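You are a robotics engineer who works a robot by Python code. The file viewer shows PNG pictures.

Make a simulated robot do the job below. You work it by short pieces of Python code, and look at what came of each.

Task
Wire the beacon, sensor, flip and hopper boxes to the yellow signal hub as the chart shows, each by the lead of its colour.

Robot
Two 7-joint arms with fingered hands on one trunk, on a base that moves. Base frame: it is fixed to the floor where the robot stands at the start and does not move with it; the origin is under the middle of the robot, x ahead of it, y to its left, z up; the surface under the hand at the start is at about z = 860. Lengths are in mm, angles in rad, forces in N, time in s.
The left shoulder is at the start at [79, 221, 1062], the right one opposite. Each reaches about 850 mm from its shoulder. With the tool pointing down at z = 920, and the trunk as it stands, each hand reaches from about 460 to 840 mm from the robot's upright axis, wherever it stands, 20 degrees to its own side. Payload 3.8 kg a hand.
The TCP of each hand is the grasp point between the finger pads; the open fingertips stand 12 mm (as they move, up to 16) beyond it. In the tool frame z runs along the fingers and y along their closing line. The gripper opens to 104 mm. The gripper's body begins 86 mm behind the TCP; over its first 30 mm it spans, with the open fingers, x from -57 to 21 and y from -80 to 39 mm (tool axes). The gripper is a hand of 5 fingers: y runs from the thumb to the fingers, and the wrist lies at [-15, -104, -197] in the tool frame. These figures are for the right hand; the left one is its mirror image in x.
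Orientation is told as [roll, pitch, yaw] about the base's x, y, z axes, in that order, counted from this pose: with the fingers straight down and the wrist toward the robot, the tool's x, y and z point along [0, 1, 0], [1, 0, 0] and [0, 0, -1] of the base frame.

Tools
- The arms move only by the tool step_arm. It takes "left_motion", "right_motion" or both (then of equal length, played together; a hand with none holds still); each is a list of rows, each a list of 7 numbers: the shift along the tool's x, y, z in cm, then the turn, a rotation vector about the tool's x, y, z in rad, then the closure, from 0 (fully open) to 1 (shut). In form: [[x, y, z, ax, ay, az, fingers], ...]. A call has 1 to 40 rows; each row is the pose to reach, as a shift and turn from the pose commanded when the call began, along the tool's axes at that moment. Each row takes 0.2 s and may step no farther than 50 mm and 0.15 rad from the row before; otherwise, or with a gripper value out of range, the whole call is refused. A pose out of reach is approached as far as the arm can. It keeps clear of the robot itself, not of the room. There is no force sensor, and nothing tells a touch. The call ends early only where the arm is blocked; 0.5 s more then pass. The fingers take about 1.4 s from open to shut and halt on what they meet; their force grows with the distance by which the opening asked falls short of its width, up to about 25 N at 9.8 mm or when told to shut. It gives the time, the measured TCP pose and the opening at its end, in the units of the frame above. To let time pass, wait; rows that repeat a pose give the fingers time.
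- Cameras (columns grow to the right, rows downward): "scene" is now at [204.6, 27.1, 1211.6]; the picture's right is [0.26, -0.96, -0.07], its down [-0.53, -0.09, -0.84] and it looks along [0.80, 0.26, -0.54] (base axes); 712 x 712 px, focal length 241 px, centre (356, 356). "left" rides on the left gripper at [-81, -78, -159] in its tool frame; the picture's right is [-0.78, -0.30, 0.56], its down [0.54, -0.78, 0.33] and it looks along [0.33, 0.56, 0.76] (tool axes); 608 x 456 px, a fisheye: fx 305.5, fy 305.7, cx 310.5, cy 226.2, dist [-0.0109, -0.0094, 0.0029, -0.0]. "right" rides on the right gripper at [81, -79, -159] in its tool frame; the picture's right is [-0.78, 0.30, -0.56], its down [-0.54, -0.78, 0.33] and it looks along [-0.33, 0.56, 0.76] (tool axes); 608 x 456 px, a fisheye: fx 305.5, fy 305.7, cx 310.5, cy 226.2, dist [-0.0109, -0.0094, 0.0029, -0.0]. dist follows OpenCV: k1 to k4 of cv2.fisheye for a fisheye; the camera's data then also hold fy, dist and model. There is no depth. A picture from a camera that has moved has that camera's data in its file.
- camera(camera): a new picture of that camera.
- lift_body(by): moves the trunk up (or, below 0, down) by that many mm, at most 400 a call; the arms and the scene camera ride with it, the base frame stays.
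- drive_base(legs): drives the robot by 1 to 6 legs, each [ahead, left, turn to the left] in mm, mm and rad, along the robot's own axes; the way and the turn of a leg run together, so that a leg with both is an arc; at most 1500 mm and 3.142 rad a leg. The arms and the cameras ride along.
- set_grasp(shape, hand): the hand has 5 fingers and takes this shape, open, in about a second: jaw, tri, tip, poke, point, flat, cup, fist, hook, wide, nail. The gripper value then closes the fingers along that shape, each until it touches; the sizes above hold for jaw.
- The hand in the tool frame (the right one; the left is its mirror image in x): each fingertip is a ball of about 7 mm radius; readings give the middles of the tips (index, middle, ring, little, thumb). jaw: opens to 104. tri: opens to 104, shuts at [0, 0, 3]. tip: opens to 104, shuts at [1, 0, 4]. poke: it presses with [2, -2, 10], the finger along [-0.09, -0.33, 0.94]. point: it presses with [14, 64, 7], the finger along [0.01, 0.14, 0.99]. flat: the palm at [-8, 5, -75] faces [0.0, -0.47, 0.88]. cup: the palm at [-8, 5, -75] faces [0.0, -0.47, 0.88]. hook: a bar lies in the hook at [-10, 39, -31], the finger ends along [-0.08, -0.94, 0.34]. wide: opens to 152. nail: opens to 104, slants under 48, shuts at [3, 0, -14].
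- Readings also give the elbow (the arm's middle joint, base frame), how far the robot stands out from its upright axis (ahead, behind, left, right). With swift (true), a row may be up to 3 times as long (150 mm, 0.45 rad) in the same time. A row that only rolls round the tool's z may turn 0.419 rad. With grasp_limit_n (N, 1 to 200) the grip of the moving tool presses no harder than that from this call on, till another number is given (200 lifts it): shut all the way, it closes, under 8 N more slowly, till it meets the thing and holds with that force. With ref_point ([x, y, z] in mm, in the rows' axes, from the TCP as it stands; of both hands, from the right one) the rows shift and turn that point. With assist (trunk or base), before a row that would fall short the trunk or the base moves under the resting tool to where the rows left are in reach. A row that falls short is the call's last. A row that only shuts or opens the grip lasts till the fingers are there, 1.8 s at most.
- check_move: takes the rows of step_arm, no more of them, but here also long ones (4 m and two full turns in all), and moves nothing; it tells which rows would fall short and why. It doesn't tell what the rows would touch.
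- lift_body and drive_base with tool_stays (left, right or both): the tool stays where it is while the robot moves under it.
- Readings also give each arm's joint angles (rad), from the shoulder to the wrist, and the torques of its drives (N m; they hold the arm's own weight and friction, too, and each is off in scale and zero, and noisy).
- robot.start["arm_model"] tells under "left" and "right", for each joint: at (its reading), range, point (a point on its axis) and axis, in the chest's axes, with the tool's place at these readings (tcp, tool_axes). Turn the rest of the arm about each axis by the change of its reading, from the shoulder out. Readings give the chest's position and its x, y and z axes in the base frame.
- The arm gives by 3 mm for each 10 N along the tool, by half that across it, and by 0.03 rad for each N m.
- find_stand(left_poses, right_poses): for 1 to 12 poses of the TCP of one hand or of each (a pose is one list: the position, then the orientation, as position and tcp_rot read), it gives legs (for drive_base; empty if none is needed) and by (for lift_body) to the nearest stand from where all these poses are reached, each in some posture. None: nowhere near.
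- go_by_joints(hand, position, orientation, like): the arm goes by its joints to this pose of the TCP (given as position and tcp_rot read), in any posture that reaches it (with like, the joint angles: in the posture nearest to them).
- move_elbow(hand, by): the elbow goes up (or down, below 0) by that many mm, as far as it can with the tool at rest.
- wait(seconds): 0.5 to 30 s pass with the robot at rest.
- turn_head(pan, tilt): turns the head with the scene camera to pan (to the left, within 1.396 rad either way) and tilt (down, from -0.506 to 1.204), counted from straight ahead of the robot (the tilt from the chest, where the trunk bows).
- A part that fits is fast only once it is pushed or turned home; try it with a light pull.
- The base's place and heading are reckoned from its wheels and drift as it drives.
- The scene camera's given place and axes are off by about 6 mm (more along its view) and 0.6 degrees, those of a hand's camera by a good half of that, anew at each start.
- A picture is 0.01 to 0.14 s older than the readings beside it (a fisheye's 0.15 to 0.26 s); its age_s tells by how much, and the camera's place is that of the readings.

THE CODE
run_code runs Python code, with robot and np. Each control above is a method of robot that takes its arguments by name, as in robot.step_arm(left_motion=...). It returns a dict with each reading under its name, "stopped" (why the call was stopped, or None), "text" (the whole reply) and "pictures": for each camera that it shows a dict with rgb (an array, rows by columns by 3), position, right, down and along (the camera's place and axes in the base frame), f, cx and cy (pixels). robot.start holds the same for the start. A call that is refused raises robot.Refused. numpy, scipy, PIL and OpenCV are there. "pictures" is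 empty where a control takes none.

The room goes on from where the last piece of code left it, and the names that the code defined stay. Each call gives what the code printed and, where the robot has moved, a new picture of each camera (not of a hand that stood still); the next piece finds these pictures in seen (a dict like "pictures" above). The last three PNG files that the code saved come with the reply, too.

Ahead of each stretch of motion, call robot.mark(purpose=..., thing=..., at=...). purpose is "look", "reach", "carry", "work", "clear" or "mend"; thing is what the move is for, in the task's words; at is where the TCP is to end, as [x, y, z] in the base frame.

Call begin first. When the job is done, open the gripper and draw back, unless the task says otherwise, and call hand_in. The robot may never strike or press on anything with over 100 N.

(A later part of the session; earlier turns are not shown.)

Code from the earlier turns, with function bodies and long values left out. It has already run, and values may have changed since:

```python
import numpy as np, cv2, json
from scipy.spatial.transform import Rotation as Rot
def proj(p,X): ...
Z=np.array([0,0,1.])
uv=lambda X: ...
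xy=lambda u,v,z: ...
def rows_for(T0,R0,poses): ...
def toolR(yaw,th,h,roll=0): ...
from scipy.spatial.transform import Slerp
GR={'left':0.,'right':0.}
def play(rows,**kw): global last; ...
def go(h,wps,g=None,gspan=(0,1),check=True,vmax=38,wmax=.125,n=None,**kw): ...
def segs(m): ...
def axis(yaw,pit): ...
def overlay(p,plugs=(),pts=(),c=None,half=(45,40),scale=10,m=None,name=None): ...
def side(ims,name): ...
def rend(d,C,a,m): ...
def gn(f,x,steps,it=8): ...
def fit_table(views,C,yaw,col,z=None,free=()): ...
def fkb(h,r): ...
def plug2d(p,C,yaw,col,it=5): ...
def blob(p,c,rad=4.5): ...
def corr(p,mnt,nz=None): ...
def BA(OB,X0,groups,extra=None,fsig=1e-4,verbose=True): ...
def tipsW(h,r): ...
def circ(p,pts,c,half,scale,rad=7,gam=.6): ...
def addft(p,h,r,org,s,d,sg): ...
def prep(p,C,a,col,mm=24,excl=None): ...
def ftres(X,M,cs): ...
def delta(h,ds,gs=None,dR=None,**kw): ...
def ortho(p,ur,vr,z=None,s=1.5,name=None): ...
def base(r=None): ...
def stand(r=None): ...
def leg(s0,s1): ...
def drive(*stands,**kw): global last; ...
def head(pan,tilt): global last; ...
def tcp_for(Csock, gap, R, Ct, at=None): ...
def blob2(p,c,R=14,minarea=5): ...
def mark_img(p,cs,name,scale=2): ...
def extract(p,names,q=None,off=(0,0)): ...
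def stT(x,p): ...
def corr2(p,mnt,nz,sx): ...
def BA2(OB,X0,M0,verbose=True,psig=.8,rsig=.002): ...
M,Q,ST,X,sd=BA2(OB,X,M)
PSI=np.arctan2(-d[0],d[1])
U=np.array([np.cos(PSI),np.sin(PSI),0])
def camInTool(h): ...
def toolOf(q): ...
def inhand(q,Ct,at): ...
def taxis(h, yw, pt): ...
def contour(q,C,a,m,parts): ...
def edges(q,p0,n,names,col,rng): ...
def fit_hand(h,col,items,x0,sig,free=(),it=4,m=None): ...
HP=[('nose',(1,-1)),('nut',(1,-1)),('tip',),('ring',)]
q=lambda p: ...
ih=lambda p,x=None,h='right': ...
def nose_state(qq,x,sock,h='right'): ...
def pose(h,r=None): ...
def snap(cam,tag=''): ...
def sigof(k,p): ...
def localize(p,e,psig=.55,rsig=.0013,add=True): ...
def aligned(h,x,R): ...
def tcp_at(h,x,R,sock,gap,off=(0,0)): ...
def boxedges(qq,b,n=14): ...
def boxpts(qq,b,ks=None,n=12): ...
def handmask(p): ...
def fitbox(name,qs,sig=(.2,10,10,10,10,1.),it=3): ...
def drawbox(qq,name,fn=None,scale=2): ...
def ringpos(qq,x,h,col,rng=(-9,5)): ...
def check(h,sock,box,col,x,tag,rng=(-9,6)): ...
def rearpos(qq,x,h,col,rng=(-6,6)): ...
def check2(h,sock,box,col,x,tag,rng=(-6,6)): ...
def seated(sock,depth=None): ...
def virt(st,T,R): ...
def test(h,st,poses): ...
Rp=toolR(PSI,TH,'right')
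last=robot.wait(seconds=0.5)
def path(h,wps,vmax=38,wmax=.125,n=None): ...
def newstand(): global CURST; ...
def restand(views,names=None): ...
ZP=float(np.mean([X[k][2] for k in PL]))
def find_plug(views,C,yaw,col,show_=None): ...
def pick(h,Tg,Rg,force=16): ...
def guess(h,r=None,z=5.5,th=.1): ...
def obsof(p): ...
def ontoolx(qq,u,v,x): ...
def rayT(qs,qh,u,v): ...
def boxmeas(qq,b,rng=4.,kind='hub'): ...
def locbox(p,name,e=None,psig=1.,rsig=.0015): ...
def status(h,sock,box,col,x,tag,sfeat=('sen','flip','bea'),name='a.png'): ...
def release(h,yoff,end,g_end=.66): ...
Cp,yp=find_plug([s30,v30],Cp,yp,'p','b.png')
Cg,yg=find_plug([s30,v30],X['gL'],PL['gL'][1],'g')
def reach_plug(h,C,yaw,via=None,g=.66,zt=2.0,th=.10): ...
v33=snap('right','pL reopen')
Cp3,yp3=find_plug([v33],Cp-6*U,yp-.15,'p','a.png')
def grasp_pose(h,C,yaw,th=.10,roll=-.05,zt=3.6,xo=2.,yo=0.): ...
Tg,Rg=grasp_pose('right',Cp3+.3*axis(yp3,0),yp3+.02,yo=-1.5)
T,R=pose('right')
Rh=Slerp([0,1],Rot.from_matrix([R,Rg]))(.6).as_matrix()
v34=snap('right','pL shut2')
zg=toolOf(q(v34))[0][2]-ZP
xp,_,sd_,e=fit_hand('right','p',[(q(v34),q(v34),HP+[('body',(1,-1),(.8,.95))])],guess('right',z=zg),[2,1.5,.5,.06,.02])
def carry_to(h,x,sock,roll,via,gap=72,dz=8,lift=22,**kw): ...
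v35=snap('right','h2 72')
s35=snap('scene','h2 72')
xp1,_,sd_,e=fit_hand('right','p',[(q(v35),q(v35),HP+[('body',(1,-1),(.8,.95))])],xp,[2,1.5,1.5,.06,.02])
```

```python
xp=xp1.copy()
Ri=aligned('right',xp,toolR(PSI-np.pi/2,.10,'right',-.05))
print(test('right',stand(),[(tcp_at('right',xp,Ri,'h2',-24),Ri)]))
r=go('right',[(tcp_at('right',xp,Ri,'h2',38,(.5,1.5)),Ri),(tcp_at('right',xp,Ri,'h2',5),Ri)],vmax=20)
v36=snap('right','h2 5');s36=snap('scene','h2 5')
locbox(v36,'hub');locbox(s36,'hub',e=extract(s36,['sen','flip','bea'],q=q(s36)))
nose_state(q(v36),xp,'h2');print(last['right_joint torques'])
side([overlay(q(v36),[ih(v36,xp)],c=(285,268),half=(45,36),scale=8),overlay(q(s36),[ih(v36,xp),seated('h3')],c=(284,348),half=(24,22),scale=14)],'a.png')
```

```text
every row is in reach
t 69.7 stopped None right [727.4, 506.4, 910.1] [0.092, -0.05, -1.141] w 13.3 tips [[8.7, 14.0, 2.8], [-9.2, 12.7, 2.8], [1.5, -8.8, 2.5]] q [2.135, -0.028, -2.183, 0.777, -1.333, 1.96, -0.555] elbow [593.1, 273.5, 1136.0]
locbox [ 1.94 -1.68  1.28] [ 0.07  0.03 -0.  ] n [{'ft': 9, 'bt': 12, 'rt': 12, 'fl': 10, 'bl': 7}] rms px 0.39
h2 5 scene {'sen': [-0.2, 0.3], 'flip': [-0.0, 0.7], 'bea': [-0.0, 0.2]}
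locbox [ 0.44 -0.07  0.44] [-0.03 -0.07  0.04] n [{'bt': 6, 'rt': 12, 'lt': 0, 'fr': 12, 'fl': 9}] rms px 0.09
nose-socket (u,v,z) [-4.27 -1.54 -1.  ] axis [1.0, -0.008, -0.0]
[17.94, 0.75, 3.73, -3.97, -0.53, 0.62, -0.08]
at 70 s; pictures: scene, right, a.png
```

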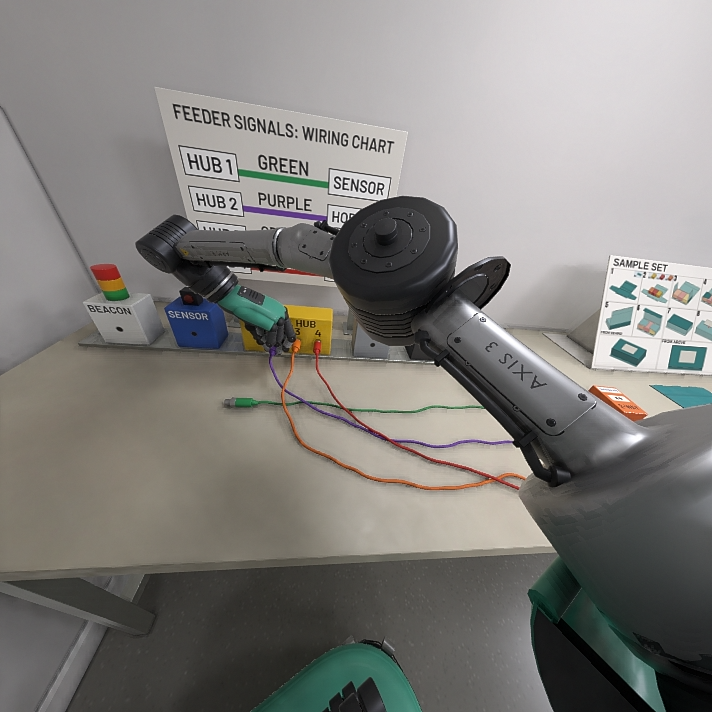

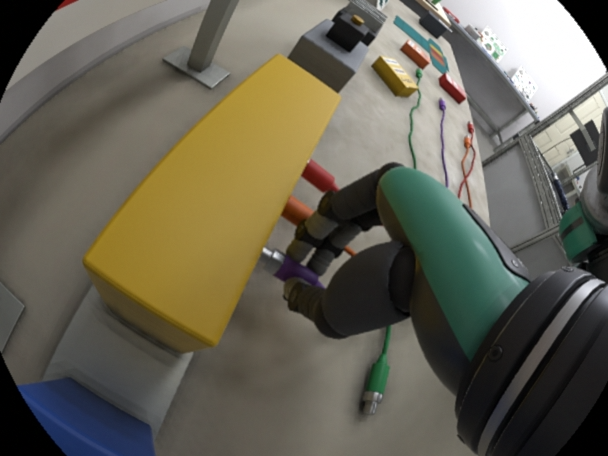

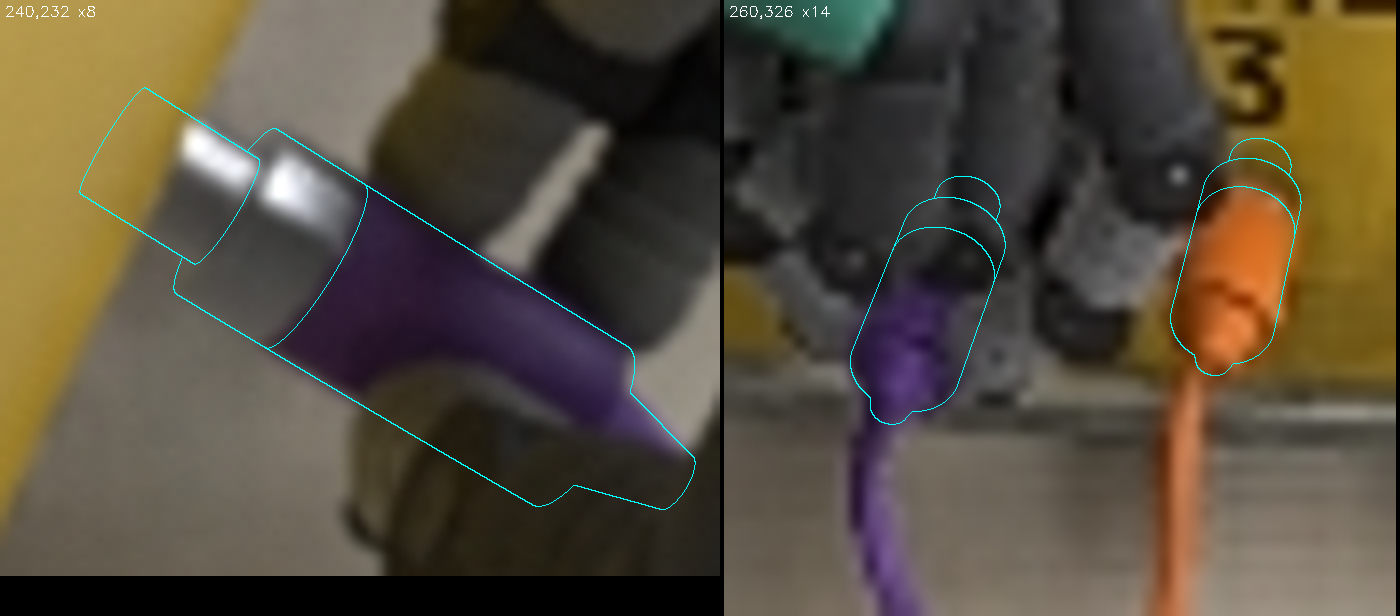

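```python
robot.mark(purpose='work',thing='purple lead plug into hub socket 2',at=list(tcp_at('right',xp,Ri,'h2',-10.5)))
r=delta('right',[xy(1.2,1.4,1.3),xy(3.5,1.4,1.3),xy(6.5,1.4,1.3),xy(9,1.4,1.3),xy(9.8,1.4,1.3)])
v37,s37,x37=status('right','h2','hub','p',xp,'h2 in')
```

```text
t 71.0 stopped None right [735.6, 511.6, 912.2] [0.092, -0.048, -1.14] w 13.1 tips [[8.7, 14.0, 2.8], [-9.2, 12.7, 2.8], [1.5, -8.8, 2.5]] q [2.087, -0.038, -2.1, 0.688, -1.438, 2.0, -0.607] elbow [594.0, 280.7, 1121.2]
locbox [ 1.3  -0.63  0.22] [ 0.1   0.03 -0.04] n [{'ft': 7, 'bt': 12, 'rt': 12, 'fl': 4, 'bl': 6}] rms px 0.42
h2 in scene {'sen': [-0.3, 0.2], 'flip': [1.3, -0.3], 'bea': [0.0, 0.2]}
loc [ 0.26  0.48 -0.36] [ 0.04  0.03 -0.01] res {'sen': [0.4, -0.2], 'flip': [-1.0, 0.2], 'bea': [0.1, -0.1]}
slide in hand: rear 0.0 ring -0.4
nose-socket (u,v,z) [ 3.47 -0.3   0.13] axis [1.0, -0.007, -0.001]
tool-socket [-29.83   1.34   5.77] torques [17.48, 0.85, 2.52, -4.37, -1.34, -0.1, 0.17]
at 71 s; pictures: scene, right, a.png
```

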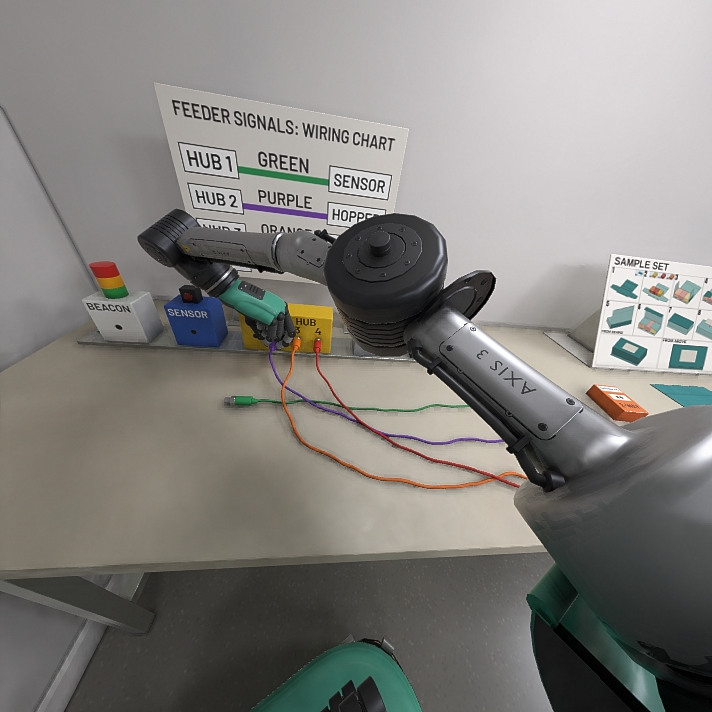

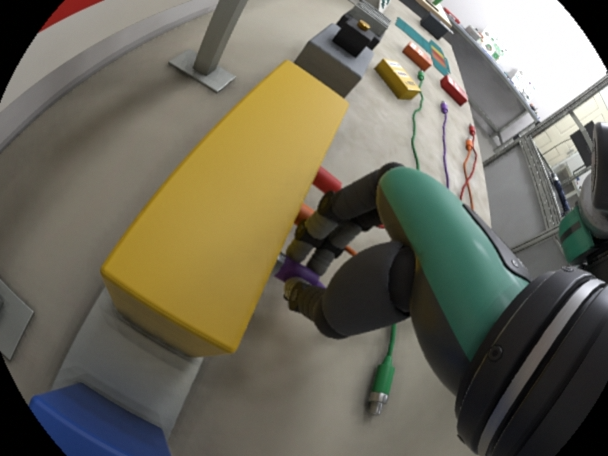

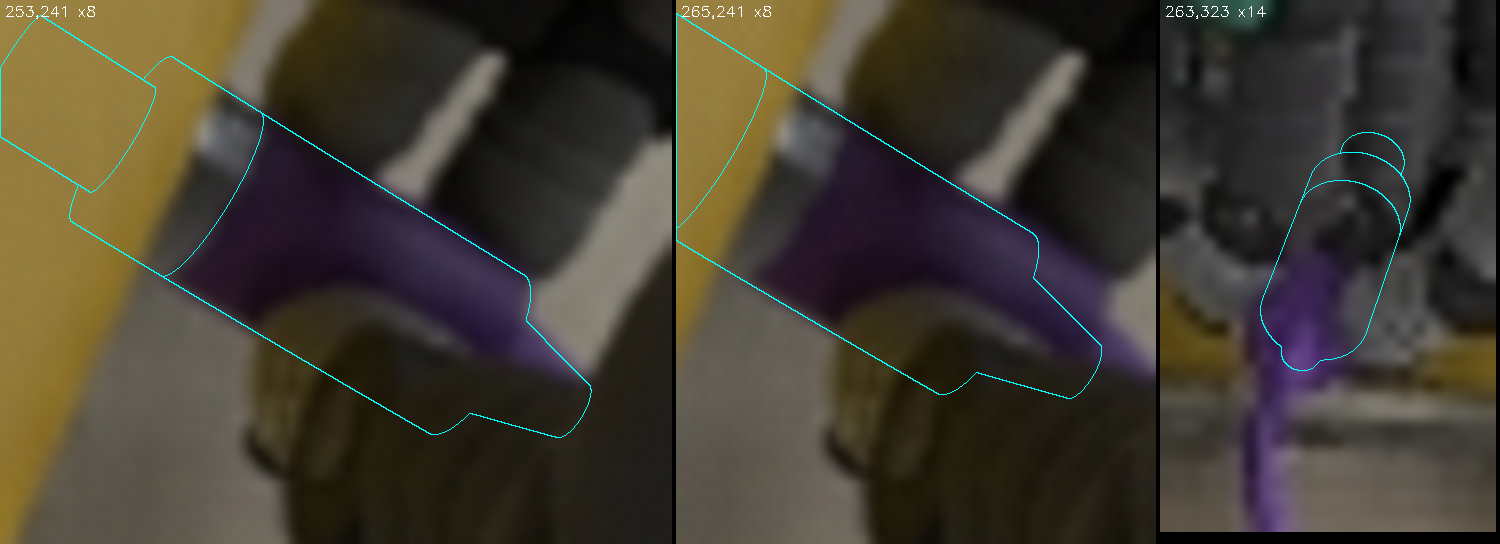

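```python
def push(h,ds,off=(0,0),**kw):
    T,R=pose(h);dd=[xy(d,*off) for d in ds];c=robot.check_move(**{h+'_motion':rows_for(T,R,[(T+d,R,1) for d in dd])})['text'].split('\n')[0];print(c)
    if 'short' not in c: return delta(h,dd,**kw)
r=push('right',(3,6,9,11.5,13.5,14.5),grasp_limit_n=20)
v38,s38,x38=status('right','h2','hub','p',x37,'h2 home',sfeat=('sen','bea'))
```

```text
every row is in reach
t 72.4 stopped None right [744.8, 516.2, 913.4] [0.085, -0.048, -1.14] w 11.0 tips [[8.2, 13.3, 4.7], [-8.9, 11.8, 3.3], [-2.6, -8.2, 1.5]] q [2.051, -0.094, -2.117, 0.539, -1.461, 2.004, -0.698] elbow [581.0, 286.5, 1106.8]
locbox [ 0.38 -0.26 -0.68] [ 0.06  0.02 -0.04] n [{'ft': 6, 'bt': 12, 'rt': 12, 'fl': 6, 'bl': 3}] rms px 0.37
h2 home scene {'sen': [-0.3, 0.3], 'bea': [-0.1, 0.2]}
loc [ 0.08 -0.03  0.09] [ 0.01 -0.02 -0.01] res {'sen': [0.2, -0.1], 'bea': [-0.0, -0.0]}
slide in hand: rear -2.35 ring -2.9
nose-socket (u,v,z) [11.89 -0.12  1.73] axis [1.0, -0.01, -0.006]
tool-socket [-19.03   1.61   7.52] torques [19.09, 3.08, 1.2, -5.69, -2.36, -1.85, 0.35]
at 72 s; pictures: scene, right, a.png
```

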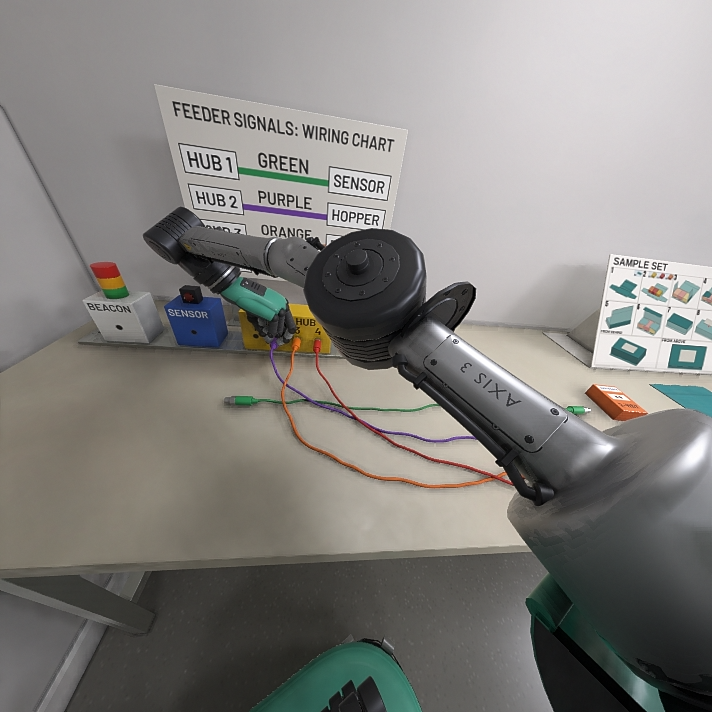

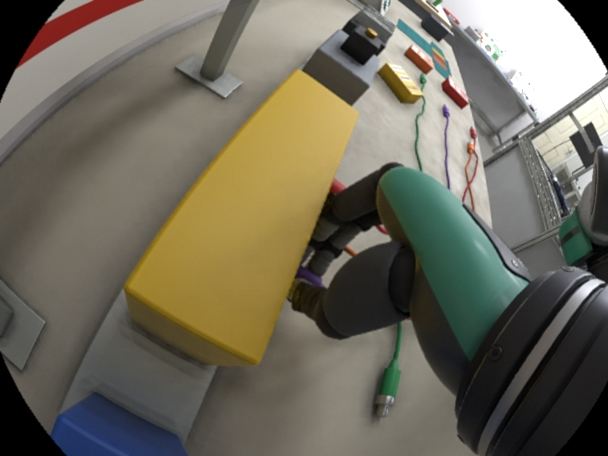

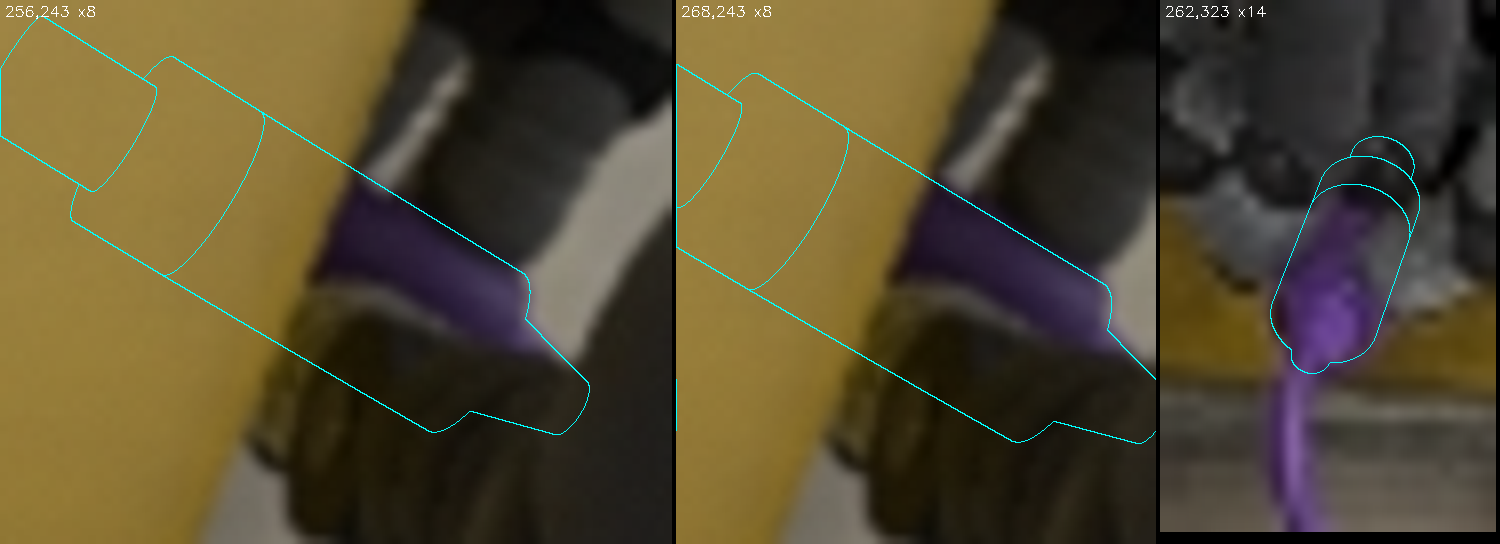

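```python
r=delta('right',[xy(d,0,-.4) for d in(-3.5,-7,-9.5,-11.3,-11.6)],grasp_limit_n=4)
v39,s39,x39=status('right','h2','hub','p',xp,'h2 pull',sfeat=('sen','bea'))
```

```text
t 73.9 stopped None right [739.3, 512.7, 911.9] [0.09, -0.048, -1.142] w 13.0 tips [[9.4, 13.0, 2.6], [-7.5, 13.3, 2.8], [3.0, -9.4, 2.3]] q [2.084, -0.047, -2.103, 0.661, -1.447, 1.998, -0.623] elbow [591.3, 281.2, 1119.2]
locbox [ 2.25 -1.41  0.15] [ 0.05  0.01 -0.03] n [{'ft': 6, 'bt': 12, 'rt': 12, 'fl': 2, 'bl': 4}] rms px 0.39
h2 pull scene {'sen': [-0.3, 0.3], 'bea': [-0.0, 0.2]}
loc [ 0.07 -0.03  0.08] [ 0.01 -0.01 -0.01] res {'sen': [0.2, -0.1], 'bea': [-0.0, -0.0]}
slide in hand: rear 1.8 ring 3.75
nose-socket (u,v,z) [11.31 -0.31  0.88] axis [1.0, -0.007, 0.001]
tool-socket [-23.8    1.37   6.45] torques [16.16, -1.16, 3.37, -2.7, -0.05, 0.64, -0.13]
at 74 s; pictures: scene, right, a.png
```

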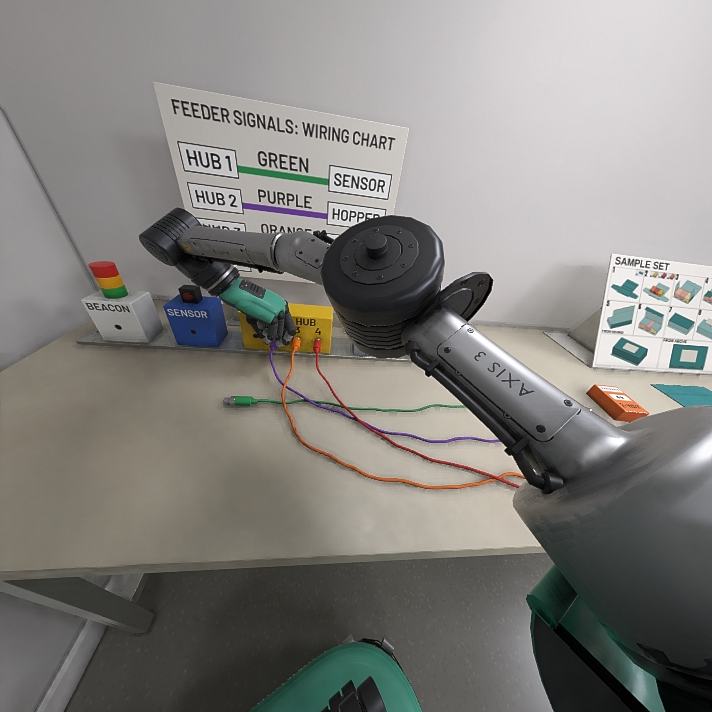

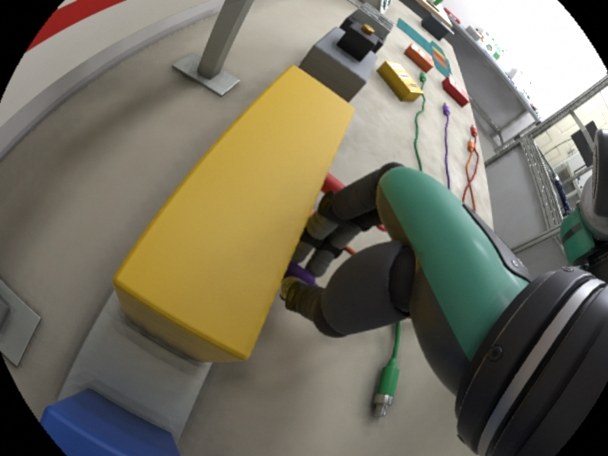

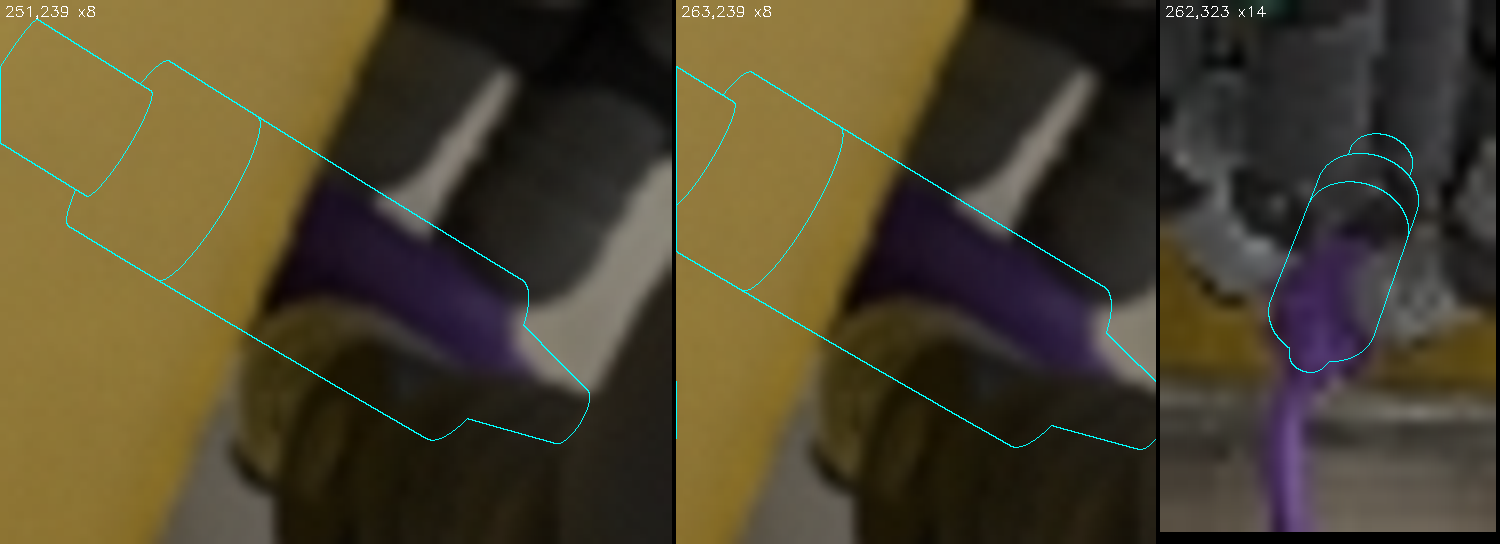

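```python
def release_rows(h,yoff,end,turn=0.,g_end=.66):
    T,R=pose(h);up=-R[:,2]*.5+Z*.5;sh=R[:,1]*yoff;e=xy(*end)
    ds=[sh*.7+1.2*U,sh+1.5*U,sh+1*U+5*up,sh-2*U+18*up,sh-9*U+34*up,sh+.55*(e-e[2]*Z)+(.5*e[2]+21)*Z,sh+.9*(e-e[2]*Z)+(.9*e[2]+5)*Z,sh+e]
    ts=[0,0,0,0,.08,.45,.85,1];gs=[.85,.845,.845,.84,.8,.72,g_end,g_end]
    return rows_for(T,R,[(T+d,Rot.from_euler('z',t*turn).as_matrix()@R,g) for d,t,g in zip(ds,ts,gs)])
def ramp(h,d,n=8):
    T,R=pose(h);f=(1-np.cos(np.pi*np.arange(1,n+1)/n))/2;return rows_for(T,R,[(T+k*np.array(d),R,GR[h]) for k in f])
hb_=base()[2];fw=np.array([np.cos(hb_),np.sin(hb_),0]);lf=np.array([-np.sin(hb_),np.cos(hb_),0])
rr=release_rows('right',0.8,(-62,-5,55),turn=.28);ll=ramp('left',70*fw-125*lf)
print(robot.check_move(right_motion=rr,left_motion=ll)['text'].split('\n')[0])
xg=np.array([1.5,0,5,.04,.1]);Rg0=aligned('right',xg,toolR(PSI-np.pi/2,.1,'right',-.05))
for st in[(255,110,.45),(265,110,.42),(275,100,.42)]:
    P=Cg+[0,0,3];print(st,test('right',st,[(P+[0,0,80],Rp),(P,Rp),(P+[0,0,50],Rp),(tcp_at('right',xg,Rg0,'h1',72)+[0,0,8],Rg0),(tcp_at('right',xg,Rg0,'h1',-40),Rg0)]))
robot.mark(purpose='clear',thing='purple lead plug in hub socket 2',at=list(pose('right')[0]+xy(-62,-5,55)))
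r=play({'right':rr,'left':ll})
v40=snap('right','h2 left');locbox(v40,'hub',psig=2.5);print(last['stands out'])
overlay(q(v40),[seated('h2'),seated('h3'),seated('h4')],c=proj(q(v40),X['h3']-15*U),half=(62,70),scale=7,name='a.png');
```

```text
every row is in reach
(255, 110, 0.45) every row is in reach
(265, 110, 0.42) every row is in reach
(275, 100, 0.42) every row is in reach
t 76.1 stopped None right [684.4, 483.8, 967.4] [0.092, -0.046, -0.863] w 36.9 tips [[8.8, 24.9, 4.4], [-9.1, 25.4, 3.1], [0.9, -25.3, 3.0]] q [2.36, 0.154, -2.073, 1.258, -1.368, 1.944, -0.565] elbow [618.8, 223.3, 1197.2]
t 76.1 stopped None left [273.4, 637.9, 1218.3] [-0.001, -0.002, 0.822] w 103.4 tips [[-5.6, 58.3, 2.1], [10.7, 58.7, 4.0], [-0.5, -59.3, 2.5]] q [0.143, 2.025, 1.014, 1.803, 1.939, -1.689, 0.611] elbow [-62.6, 539.3, 1209.9]
locbox [0.09 1.86 2.34] [ 0.  0. -0.] n [{'bt': 12, 'rt': 12, 'fr': 10, 'bl': 3}] rms px 0.45
[609.0, 366.0, 547.0, 317.0]
at 76 s; pictures: scene, right, left, a.png
```

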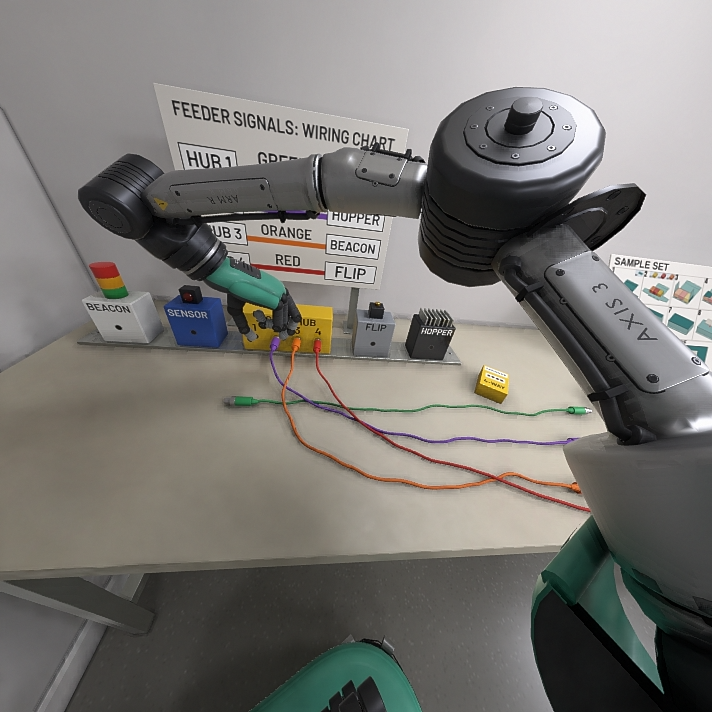

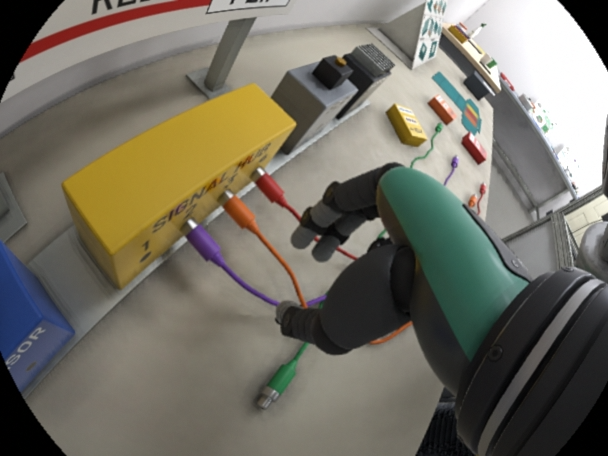

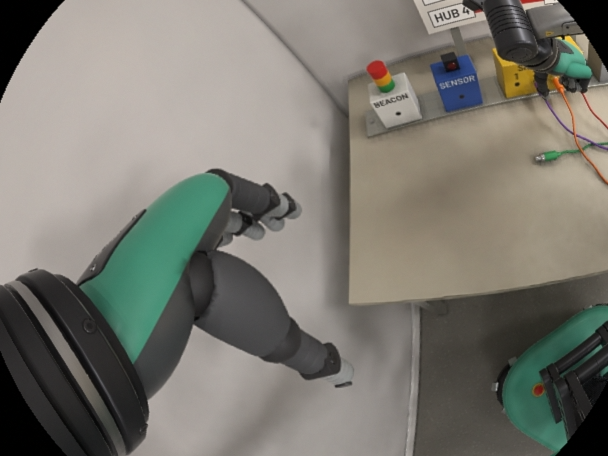

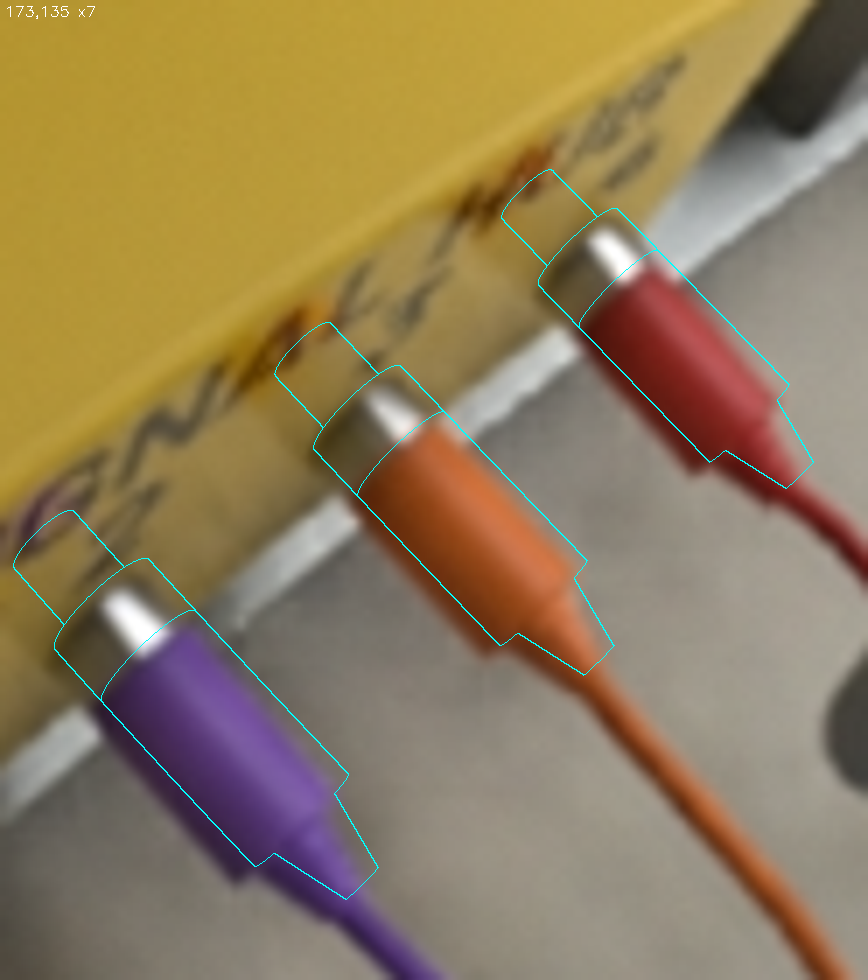

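```python
robot.mark(purpose='reach',thing='green lead, left plug',at=list(Cg+[0,0,4]))
r=drive((270,103,0.42));newstand()
s41=snap('scene','stand4');l41=snap('left','stand4');v41=snap('right','stand4')
restand([(s41,extract(s41,['bea','sen','flip','hop'],q=q(s41))),(l41,extract(l41,['bea','sen'],q=q(l41)))])
Cg,yg=find_plug([s41,l41],Cg,yg,'g','a.png')
```

```text
[[45.82, 34.61, -0.03]] stopped None t 77.8 stand [272.66 103.07   0.42] R [843.61 228.12 968.78] L [ 527.93  535.12 1219.62]
stand4 scene {'bea': [-0.3, 0.3], 'sen': [-0.4, 0.4], 'flip': [0.1, 0.9], 'hop': [0.2, 1.1]}
stand4 left {'bea': [0.8, 0.1], 'sen': [1.1, 0.2]}
drift [-0.97 -1.15 -0.41] cost 1.3
scene [ 0.08 -0.3   0.22] {'bea': [-0.0, 0.0], 'sen': [0.1, 0.1], 'flip': [0.1, -0.0], 'hop': [0.2, -0.1]}
left [-0.07  0.29  0.03] {'bea': [-0.0, -0.0], 'sen': [-0.2, 0.1]}
plug [747.84 222.87 869.62] yaw-table 1.574 err 0.096
at 78 s; pictures: scene, right, left, a.png
```

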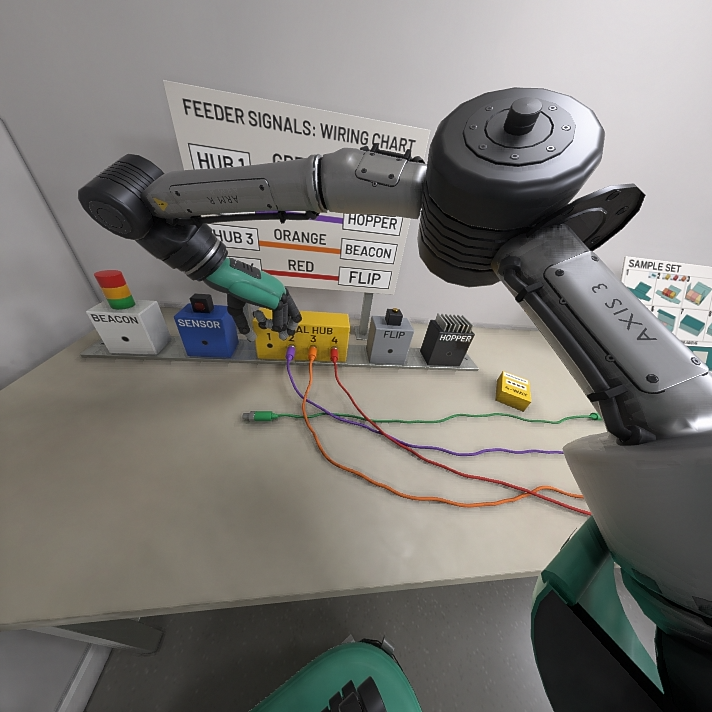

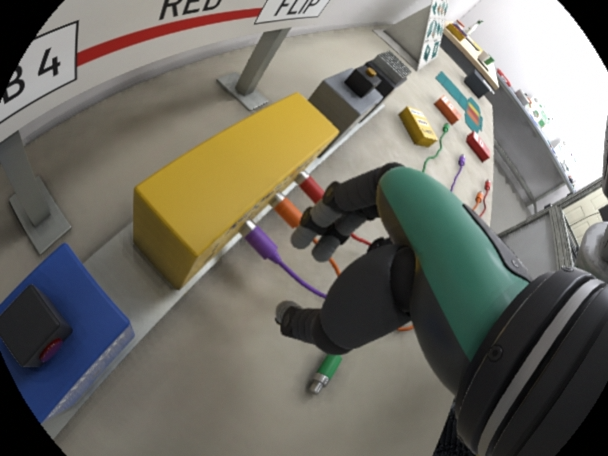

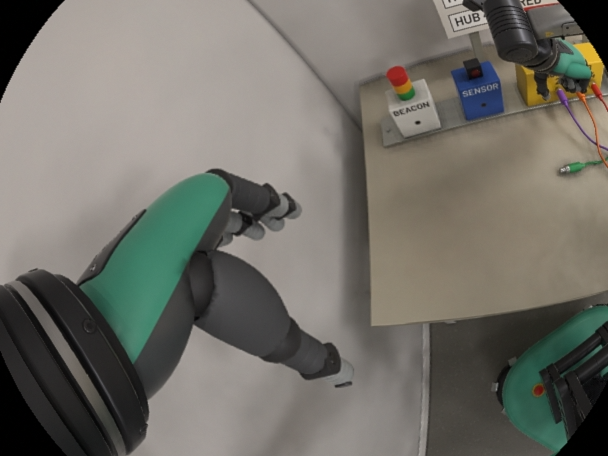

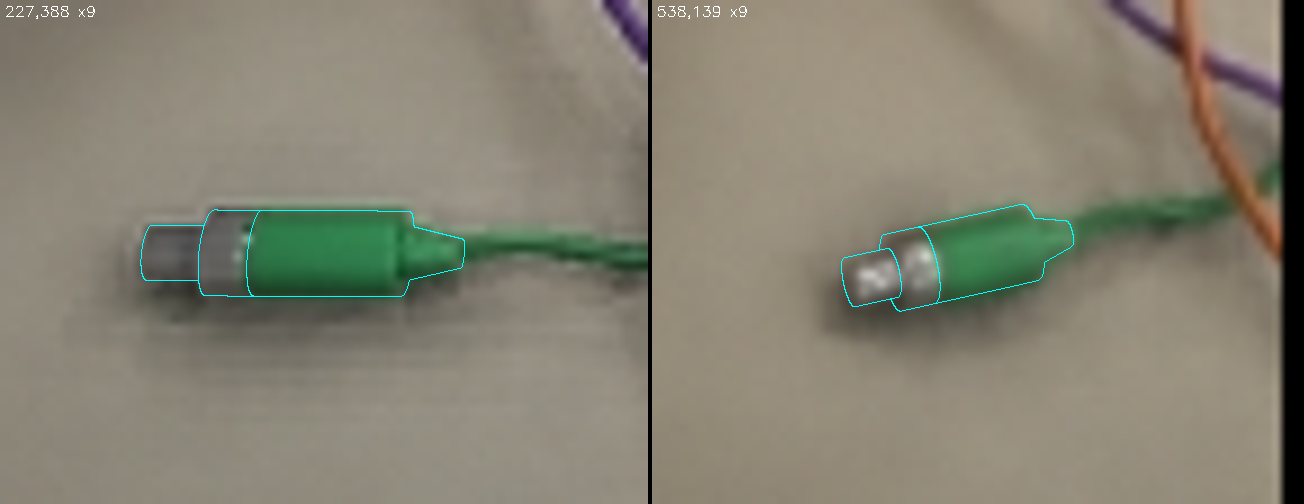

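```python
T,R=pose('right');Tg,Rg=grasp_pose('right',Cg,yg,zt=2.8);Rm=Slerp([0,1],Rot.from_matrix([R,Rg]))(.42).as_matrix()
r=reach_plug('right',Cg,yg,via=[(xy(790,228,960),Rm)],zt=2.8)
v42=snap('right','gL low');localize(v42,extract(v42,['h1','sen'],q=q(v42)),psig=.7);print(uv(toolOf(q(v42))[0]))
Cg2,yg2=find_plug([v42],Cg,yg,'g','a.png');print(uv(Cg2-Cg))
```

```text
t 80.9 stopped None right [613.5, 487.2, 898.3] [0.102, -0.052, 0.396] w 36.9 tips [[8.8, 24.9, 4.4], [-9.1, 25.4, 3.1], [0.9, -25.3, 3.0]] q [2.494, 0.604, -2.115, 2.234, -1.913, 1.326, -1.066] elbow [678.1, 147.9, 1207.0]
gL low right {'h1': [-2.7, 0.3], 'sen': [-2.7, 0.3]}
loc [ 1.26 -1.07  0.96] [-0.02 -0.08 -0.05] res {'h1': [0.2, -0.1], 'sen': [0.1, 0.2]}
[751.74 220.41 898.43]
plug [748.91 223.16 869.62] yaw-table 1.59 err 0.213
[1.07 0.28 0.  ]
at 81 s; pictures: scene, right, a.png
```

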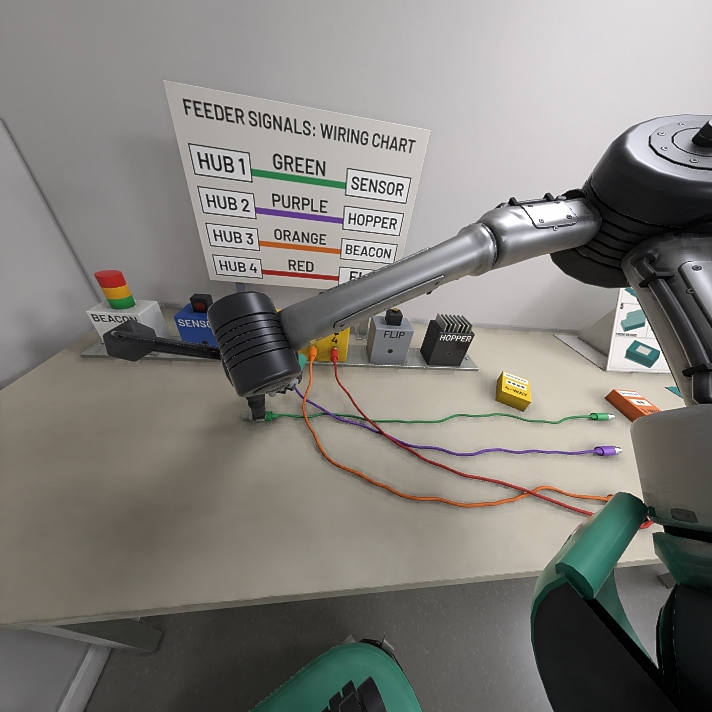

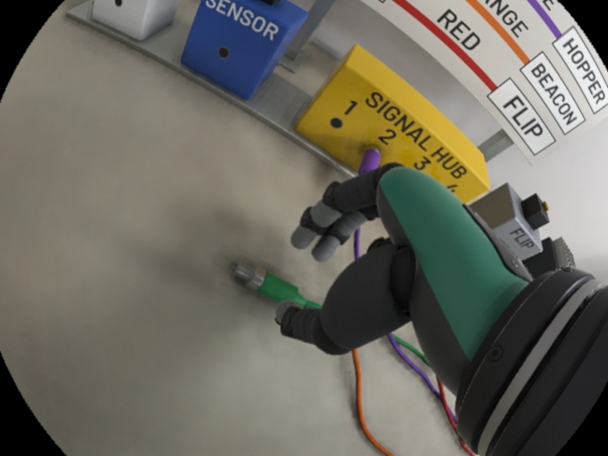

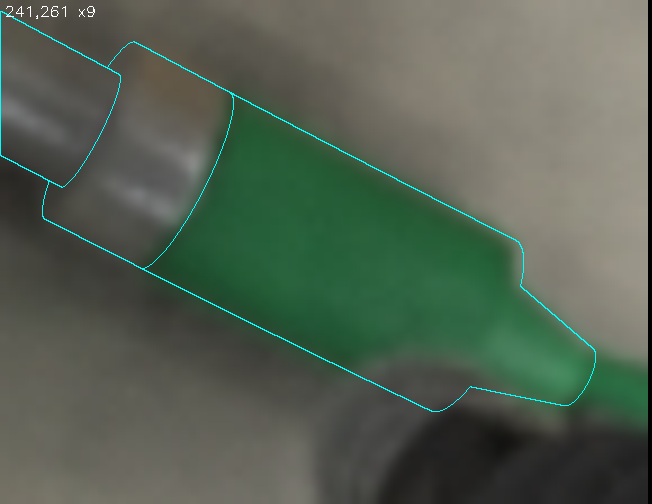

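```python
Tg,Rg=grasp_pose('right',.7*Cg2+.3*Cg+.4*axis(yg,0),(yg+yg2)/2,zt=2.8,yo=-.5)
r=pick('right',Tg,Rg)
v43=snap('right','gL shut');localize(v43,extract(v43,['h1','sen'],q=q(v43)),psig=.7);print(uv(toolOf(q(v43))[0]-Tg))
zg=toolOf(q(v43))[0][2]-ZP
xg,_,sd_,e=fit_hand('right','g',[(q(v43),q(v43),HP+[('body',(1,-1),(.8,.95))])],guess('right',z=zg),[2,1.5,.5,.06,.02]);print(np.round(xg,3).tolist(),e)
overlay(q(v43),[ih(v43,xg)],c=(290,268),half=(52,42),scale=8,name='a.png');
```

```text
t 84.3 stopped None right [611.8, 488.2, 872.9] [0.095, -0.052, 0.396] w 8.4 tips [[8.9, 9.7, 4.4], [-8.4, 10.3, 3.4], [-0.5, -14.2, 2.4]] q [2.443, 0.574, -2.143, 2.238, -1.974, 1.321, -1.012] elbow [678.9, 156.8, 1198.6]
gL shut right {'h1': [-1.8, -0.6], 'sen': [-1.5, -0.7]}
loc [ 0.49 -1.13  0.33] [-0.03 -0.03 -0.04] res {'h1': [0.2, -0.0], 'sen': [-0.1, 0.3]}
[-0.87  1.4  -0.06]
[0.536, -3.367, 2.535, 0.018, 0.152] 1.1798016888378025
at 84 s; pictures: scene, right, a.png
```

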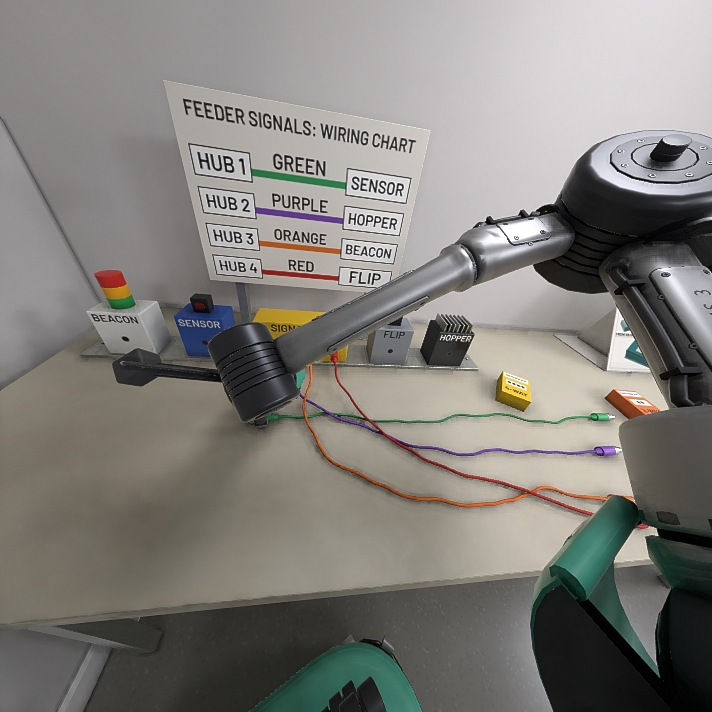

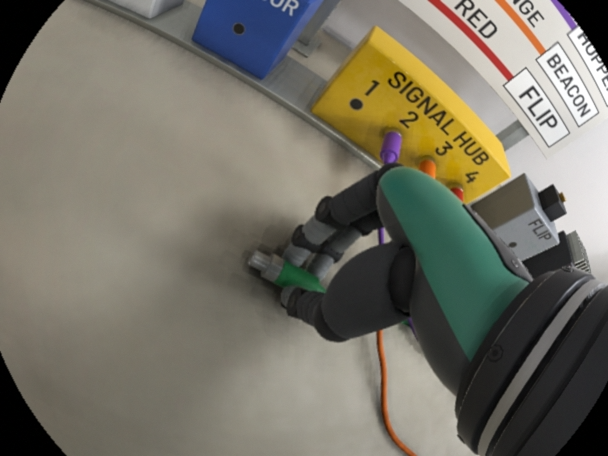

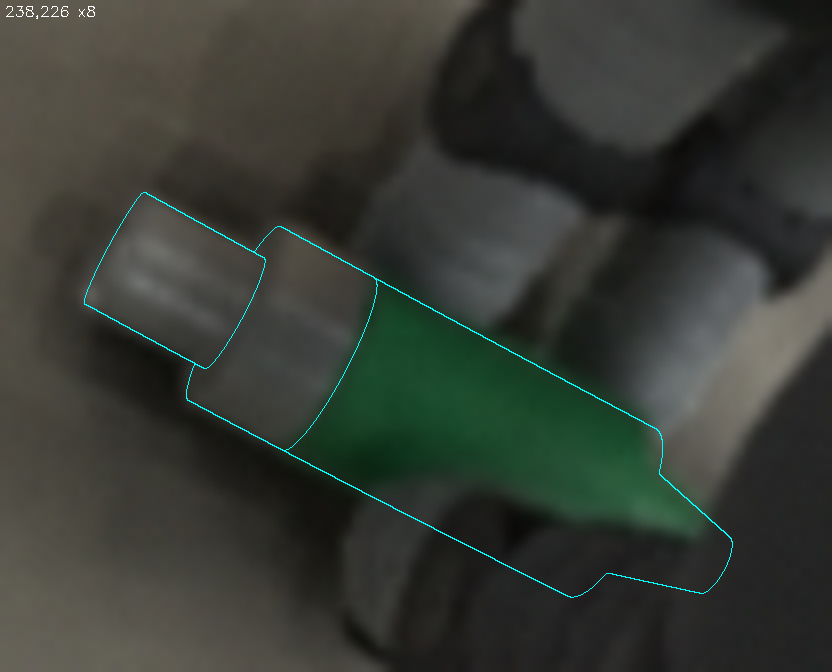

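```python
robot.mark(purpose='carry',thing='green lead, left plug to hub 1',at=list(X['h1']-22*U+[0,0,4]))
xg[4]=.095;xg[2]=3.;xg[3]=0
r,Ri=carry_to('right',xg,'h1',-.05,[((757,230,920),.35),((778,238,923),.8)],dz=7)
v44=snap('right','h1 72');s44=snap('scene','h1 72');l44=snap('left','h1 72')
locbox(v44,'hub',e=extract(v44,['h1','sen'],q=q(v44)));locbox(s44,'hub',e=extract(s44,['hop','flip','bea'],q=q(s44)))
xg1,_,sd_,e=fit_hand('right','g',[(q(v44),q(v44),HP+[('body',(1,-1),(.8,.95))])],xg,[2,1.5,.8,.06,.015]);print(np.round(xg1,3).tolist(),sd_,e)
nose_state(q(v44),xg1,'h1')
side([overlay(q(v44),[ih(v44,xg1)],c=(285,270),half=(45,36),scale=8),overlay(q(s44),[ih(v44,xg1)],half=(20,20),scale=14)],'a.png')
```

```text
t 88.3 stopped None right [649.5, 516.0, 914.2] [0.089, -0.05, -1.184] w 7.8 tips [[8.9, 9.7, 4.4], [-8.4, 10.3, 3.4], [-0.5, -14.2, 2.4]] q [2.274, 0.098, -2.079, 1.278, -1.189, 1.983, -0.164] elbow [623.4, 290.1, 1174.2]
h1 72 right {'h1': [-2.0, 1.7], 'sen': [-1.3, 3.1]}
locbox [-0.19 -1.95 -0.22] [ 0.01  0.   -0.19] n [{'bt': 12, 'rt': 12, 'fr': 9, 'bl': 10}] rms px 0.28
h1 72 scene {'hop': [-0.8, 0.3], 'flip': [-0.6, 0.3], 'bea': [-0.4, 0.1]}
locbox [-0.27 -0.57  0.59] [-0.03 -0.04 -0.02] n [{'bt': 12, 'rt': 12, 'lt': 10, 'fr': 12, 'fl': 0}] rms px 0.09
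[0.834, -2.329, 3.907, -0.042, 0.096] [0.33 0.47 1.   0.01 0.01] 1.650783856799605
nose-socket (u,v,z) [-71.96  -2.39   4.83] axis [0.999, 0.039, -0.008]
at 88 s; pictures: scene, right, a.png
```

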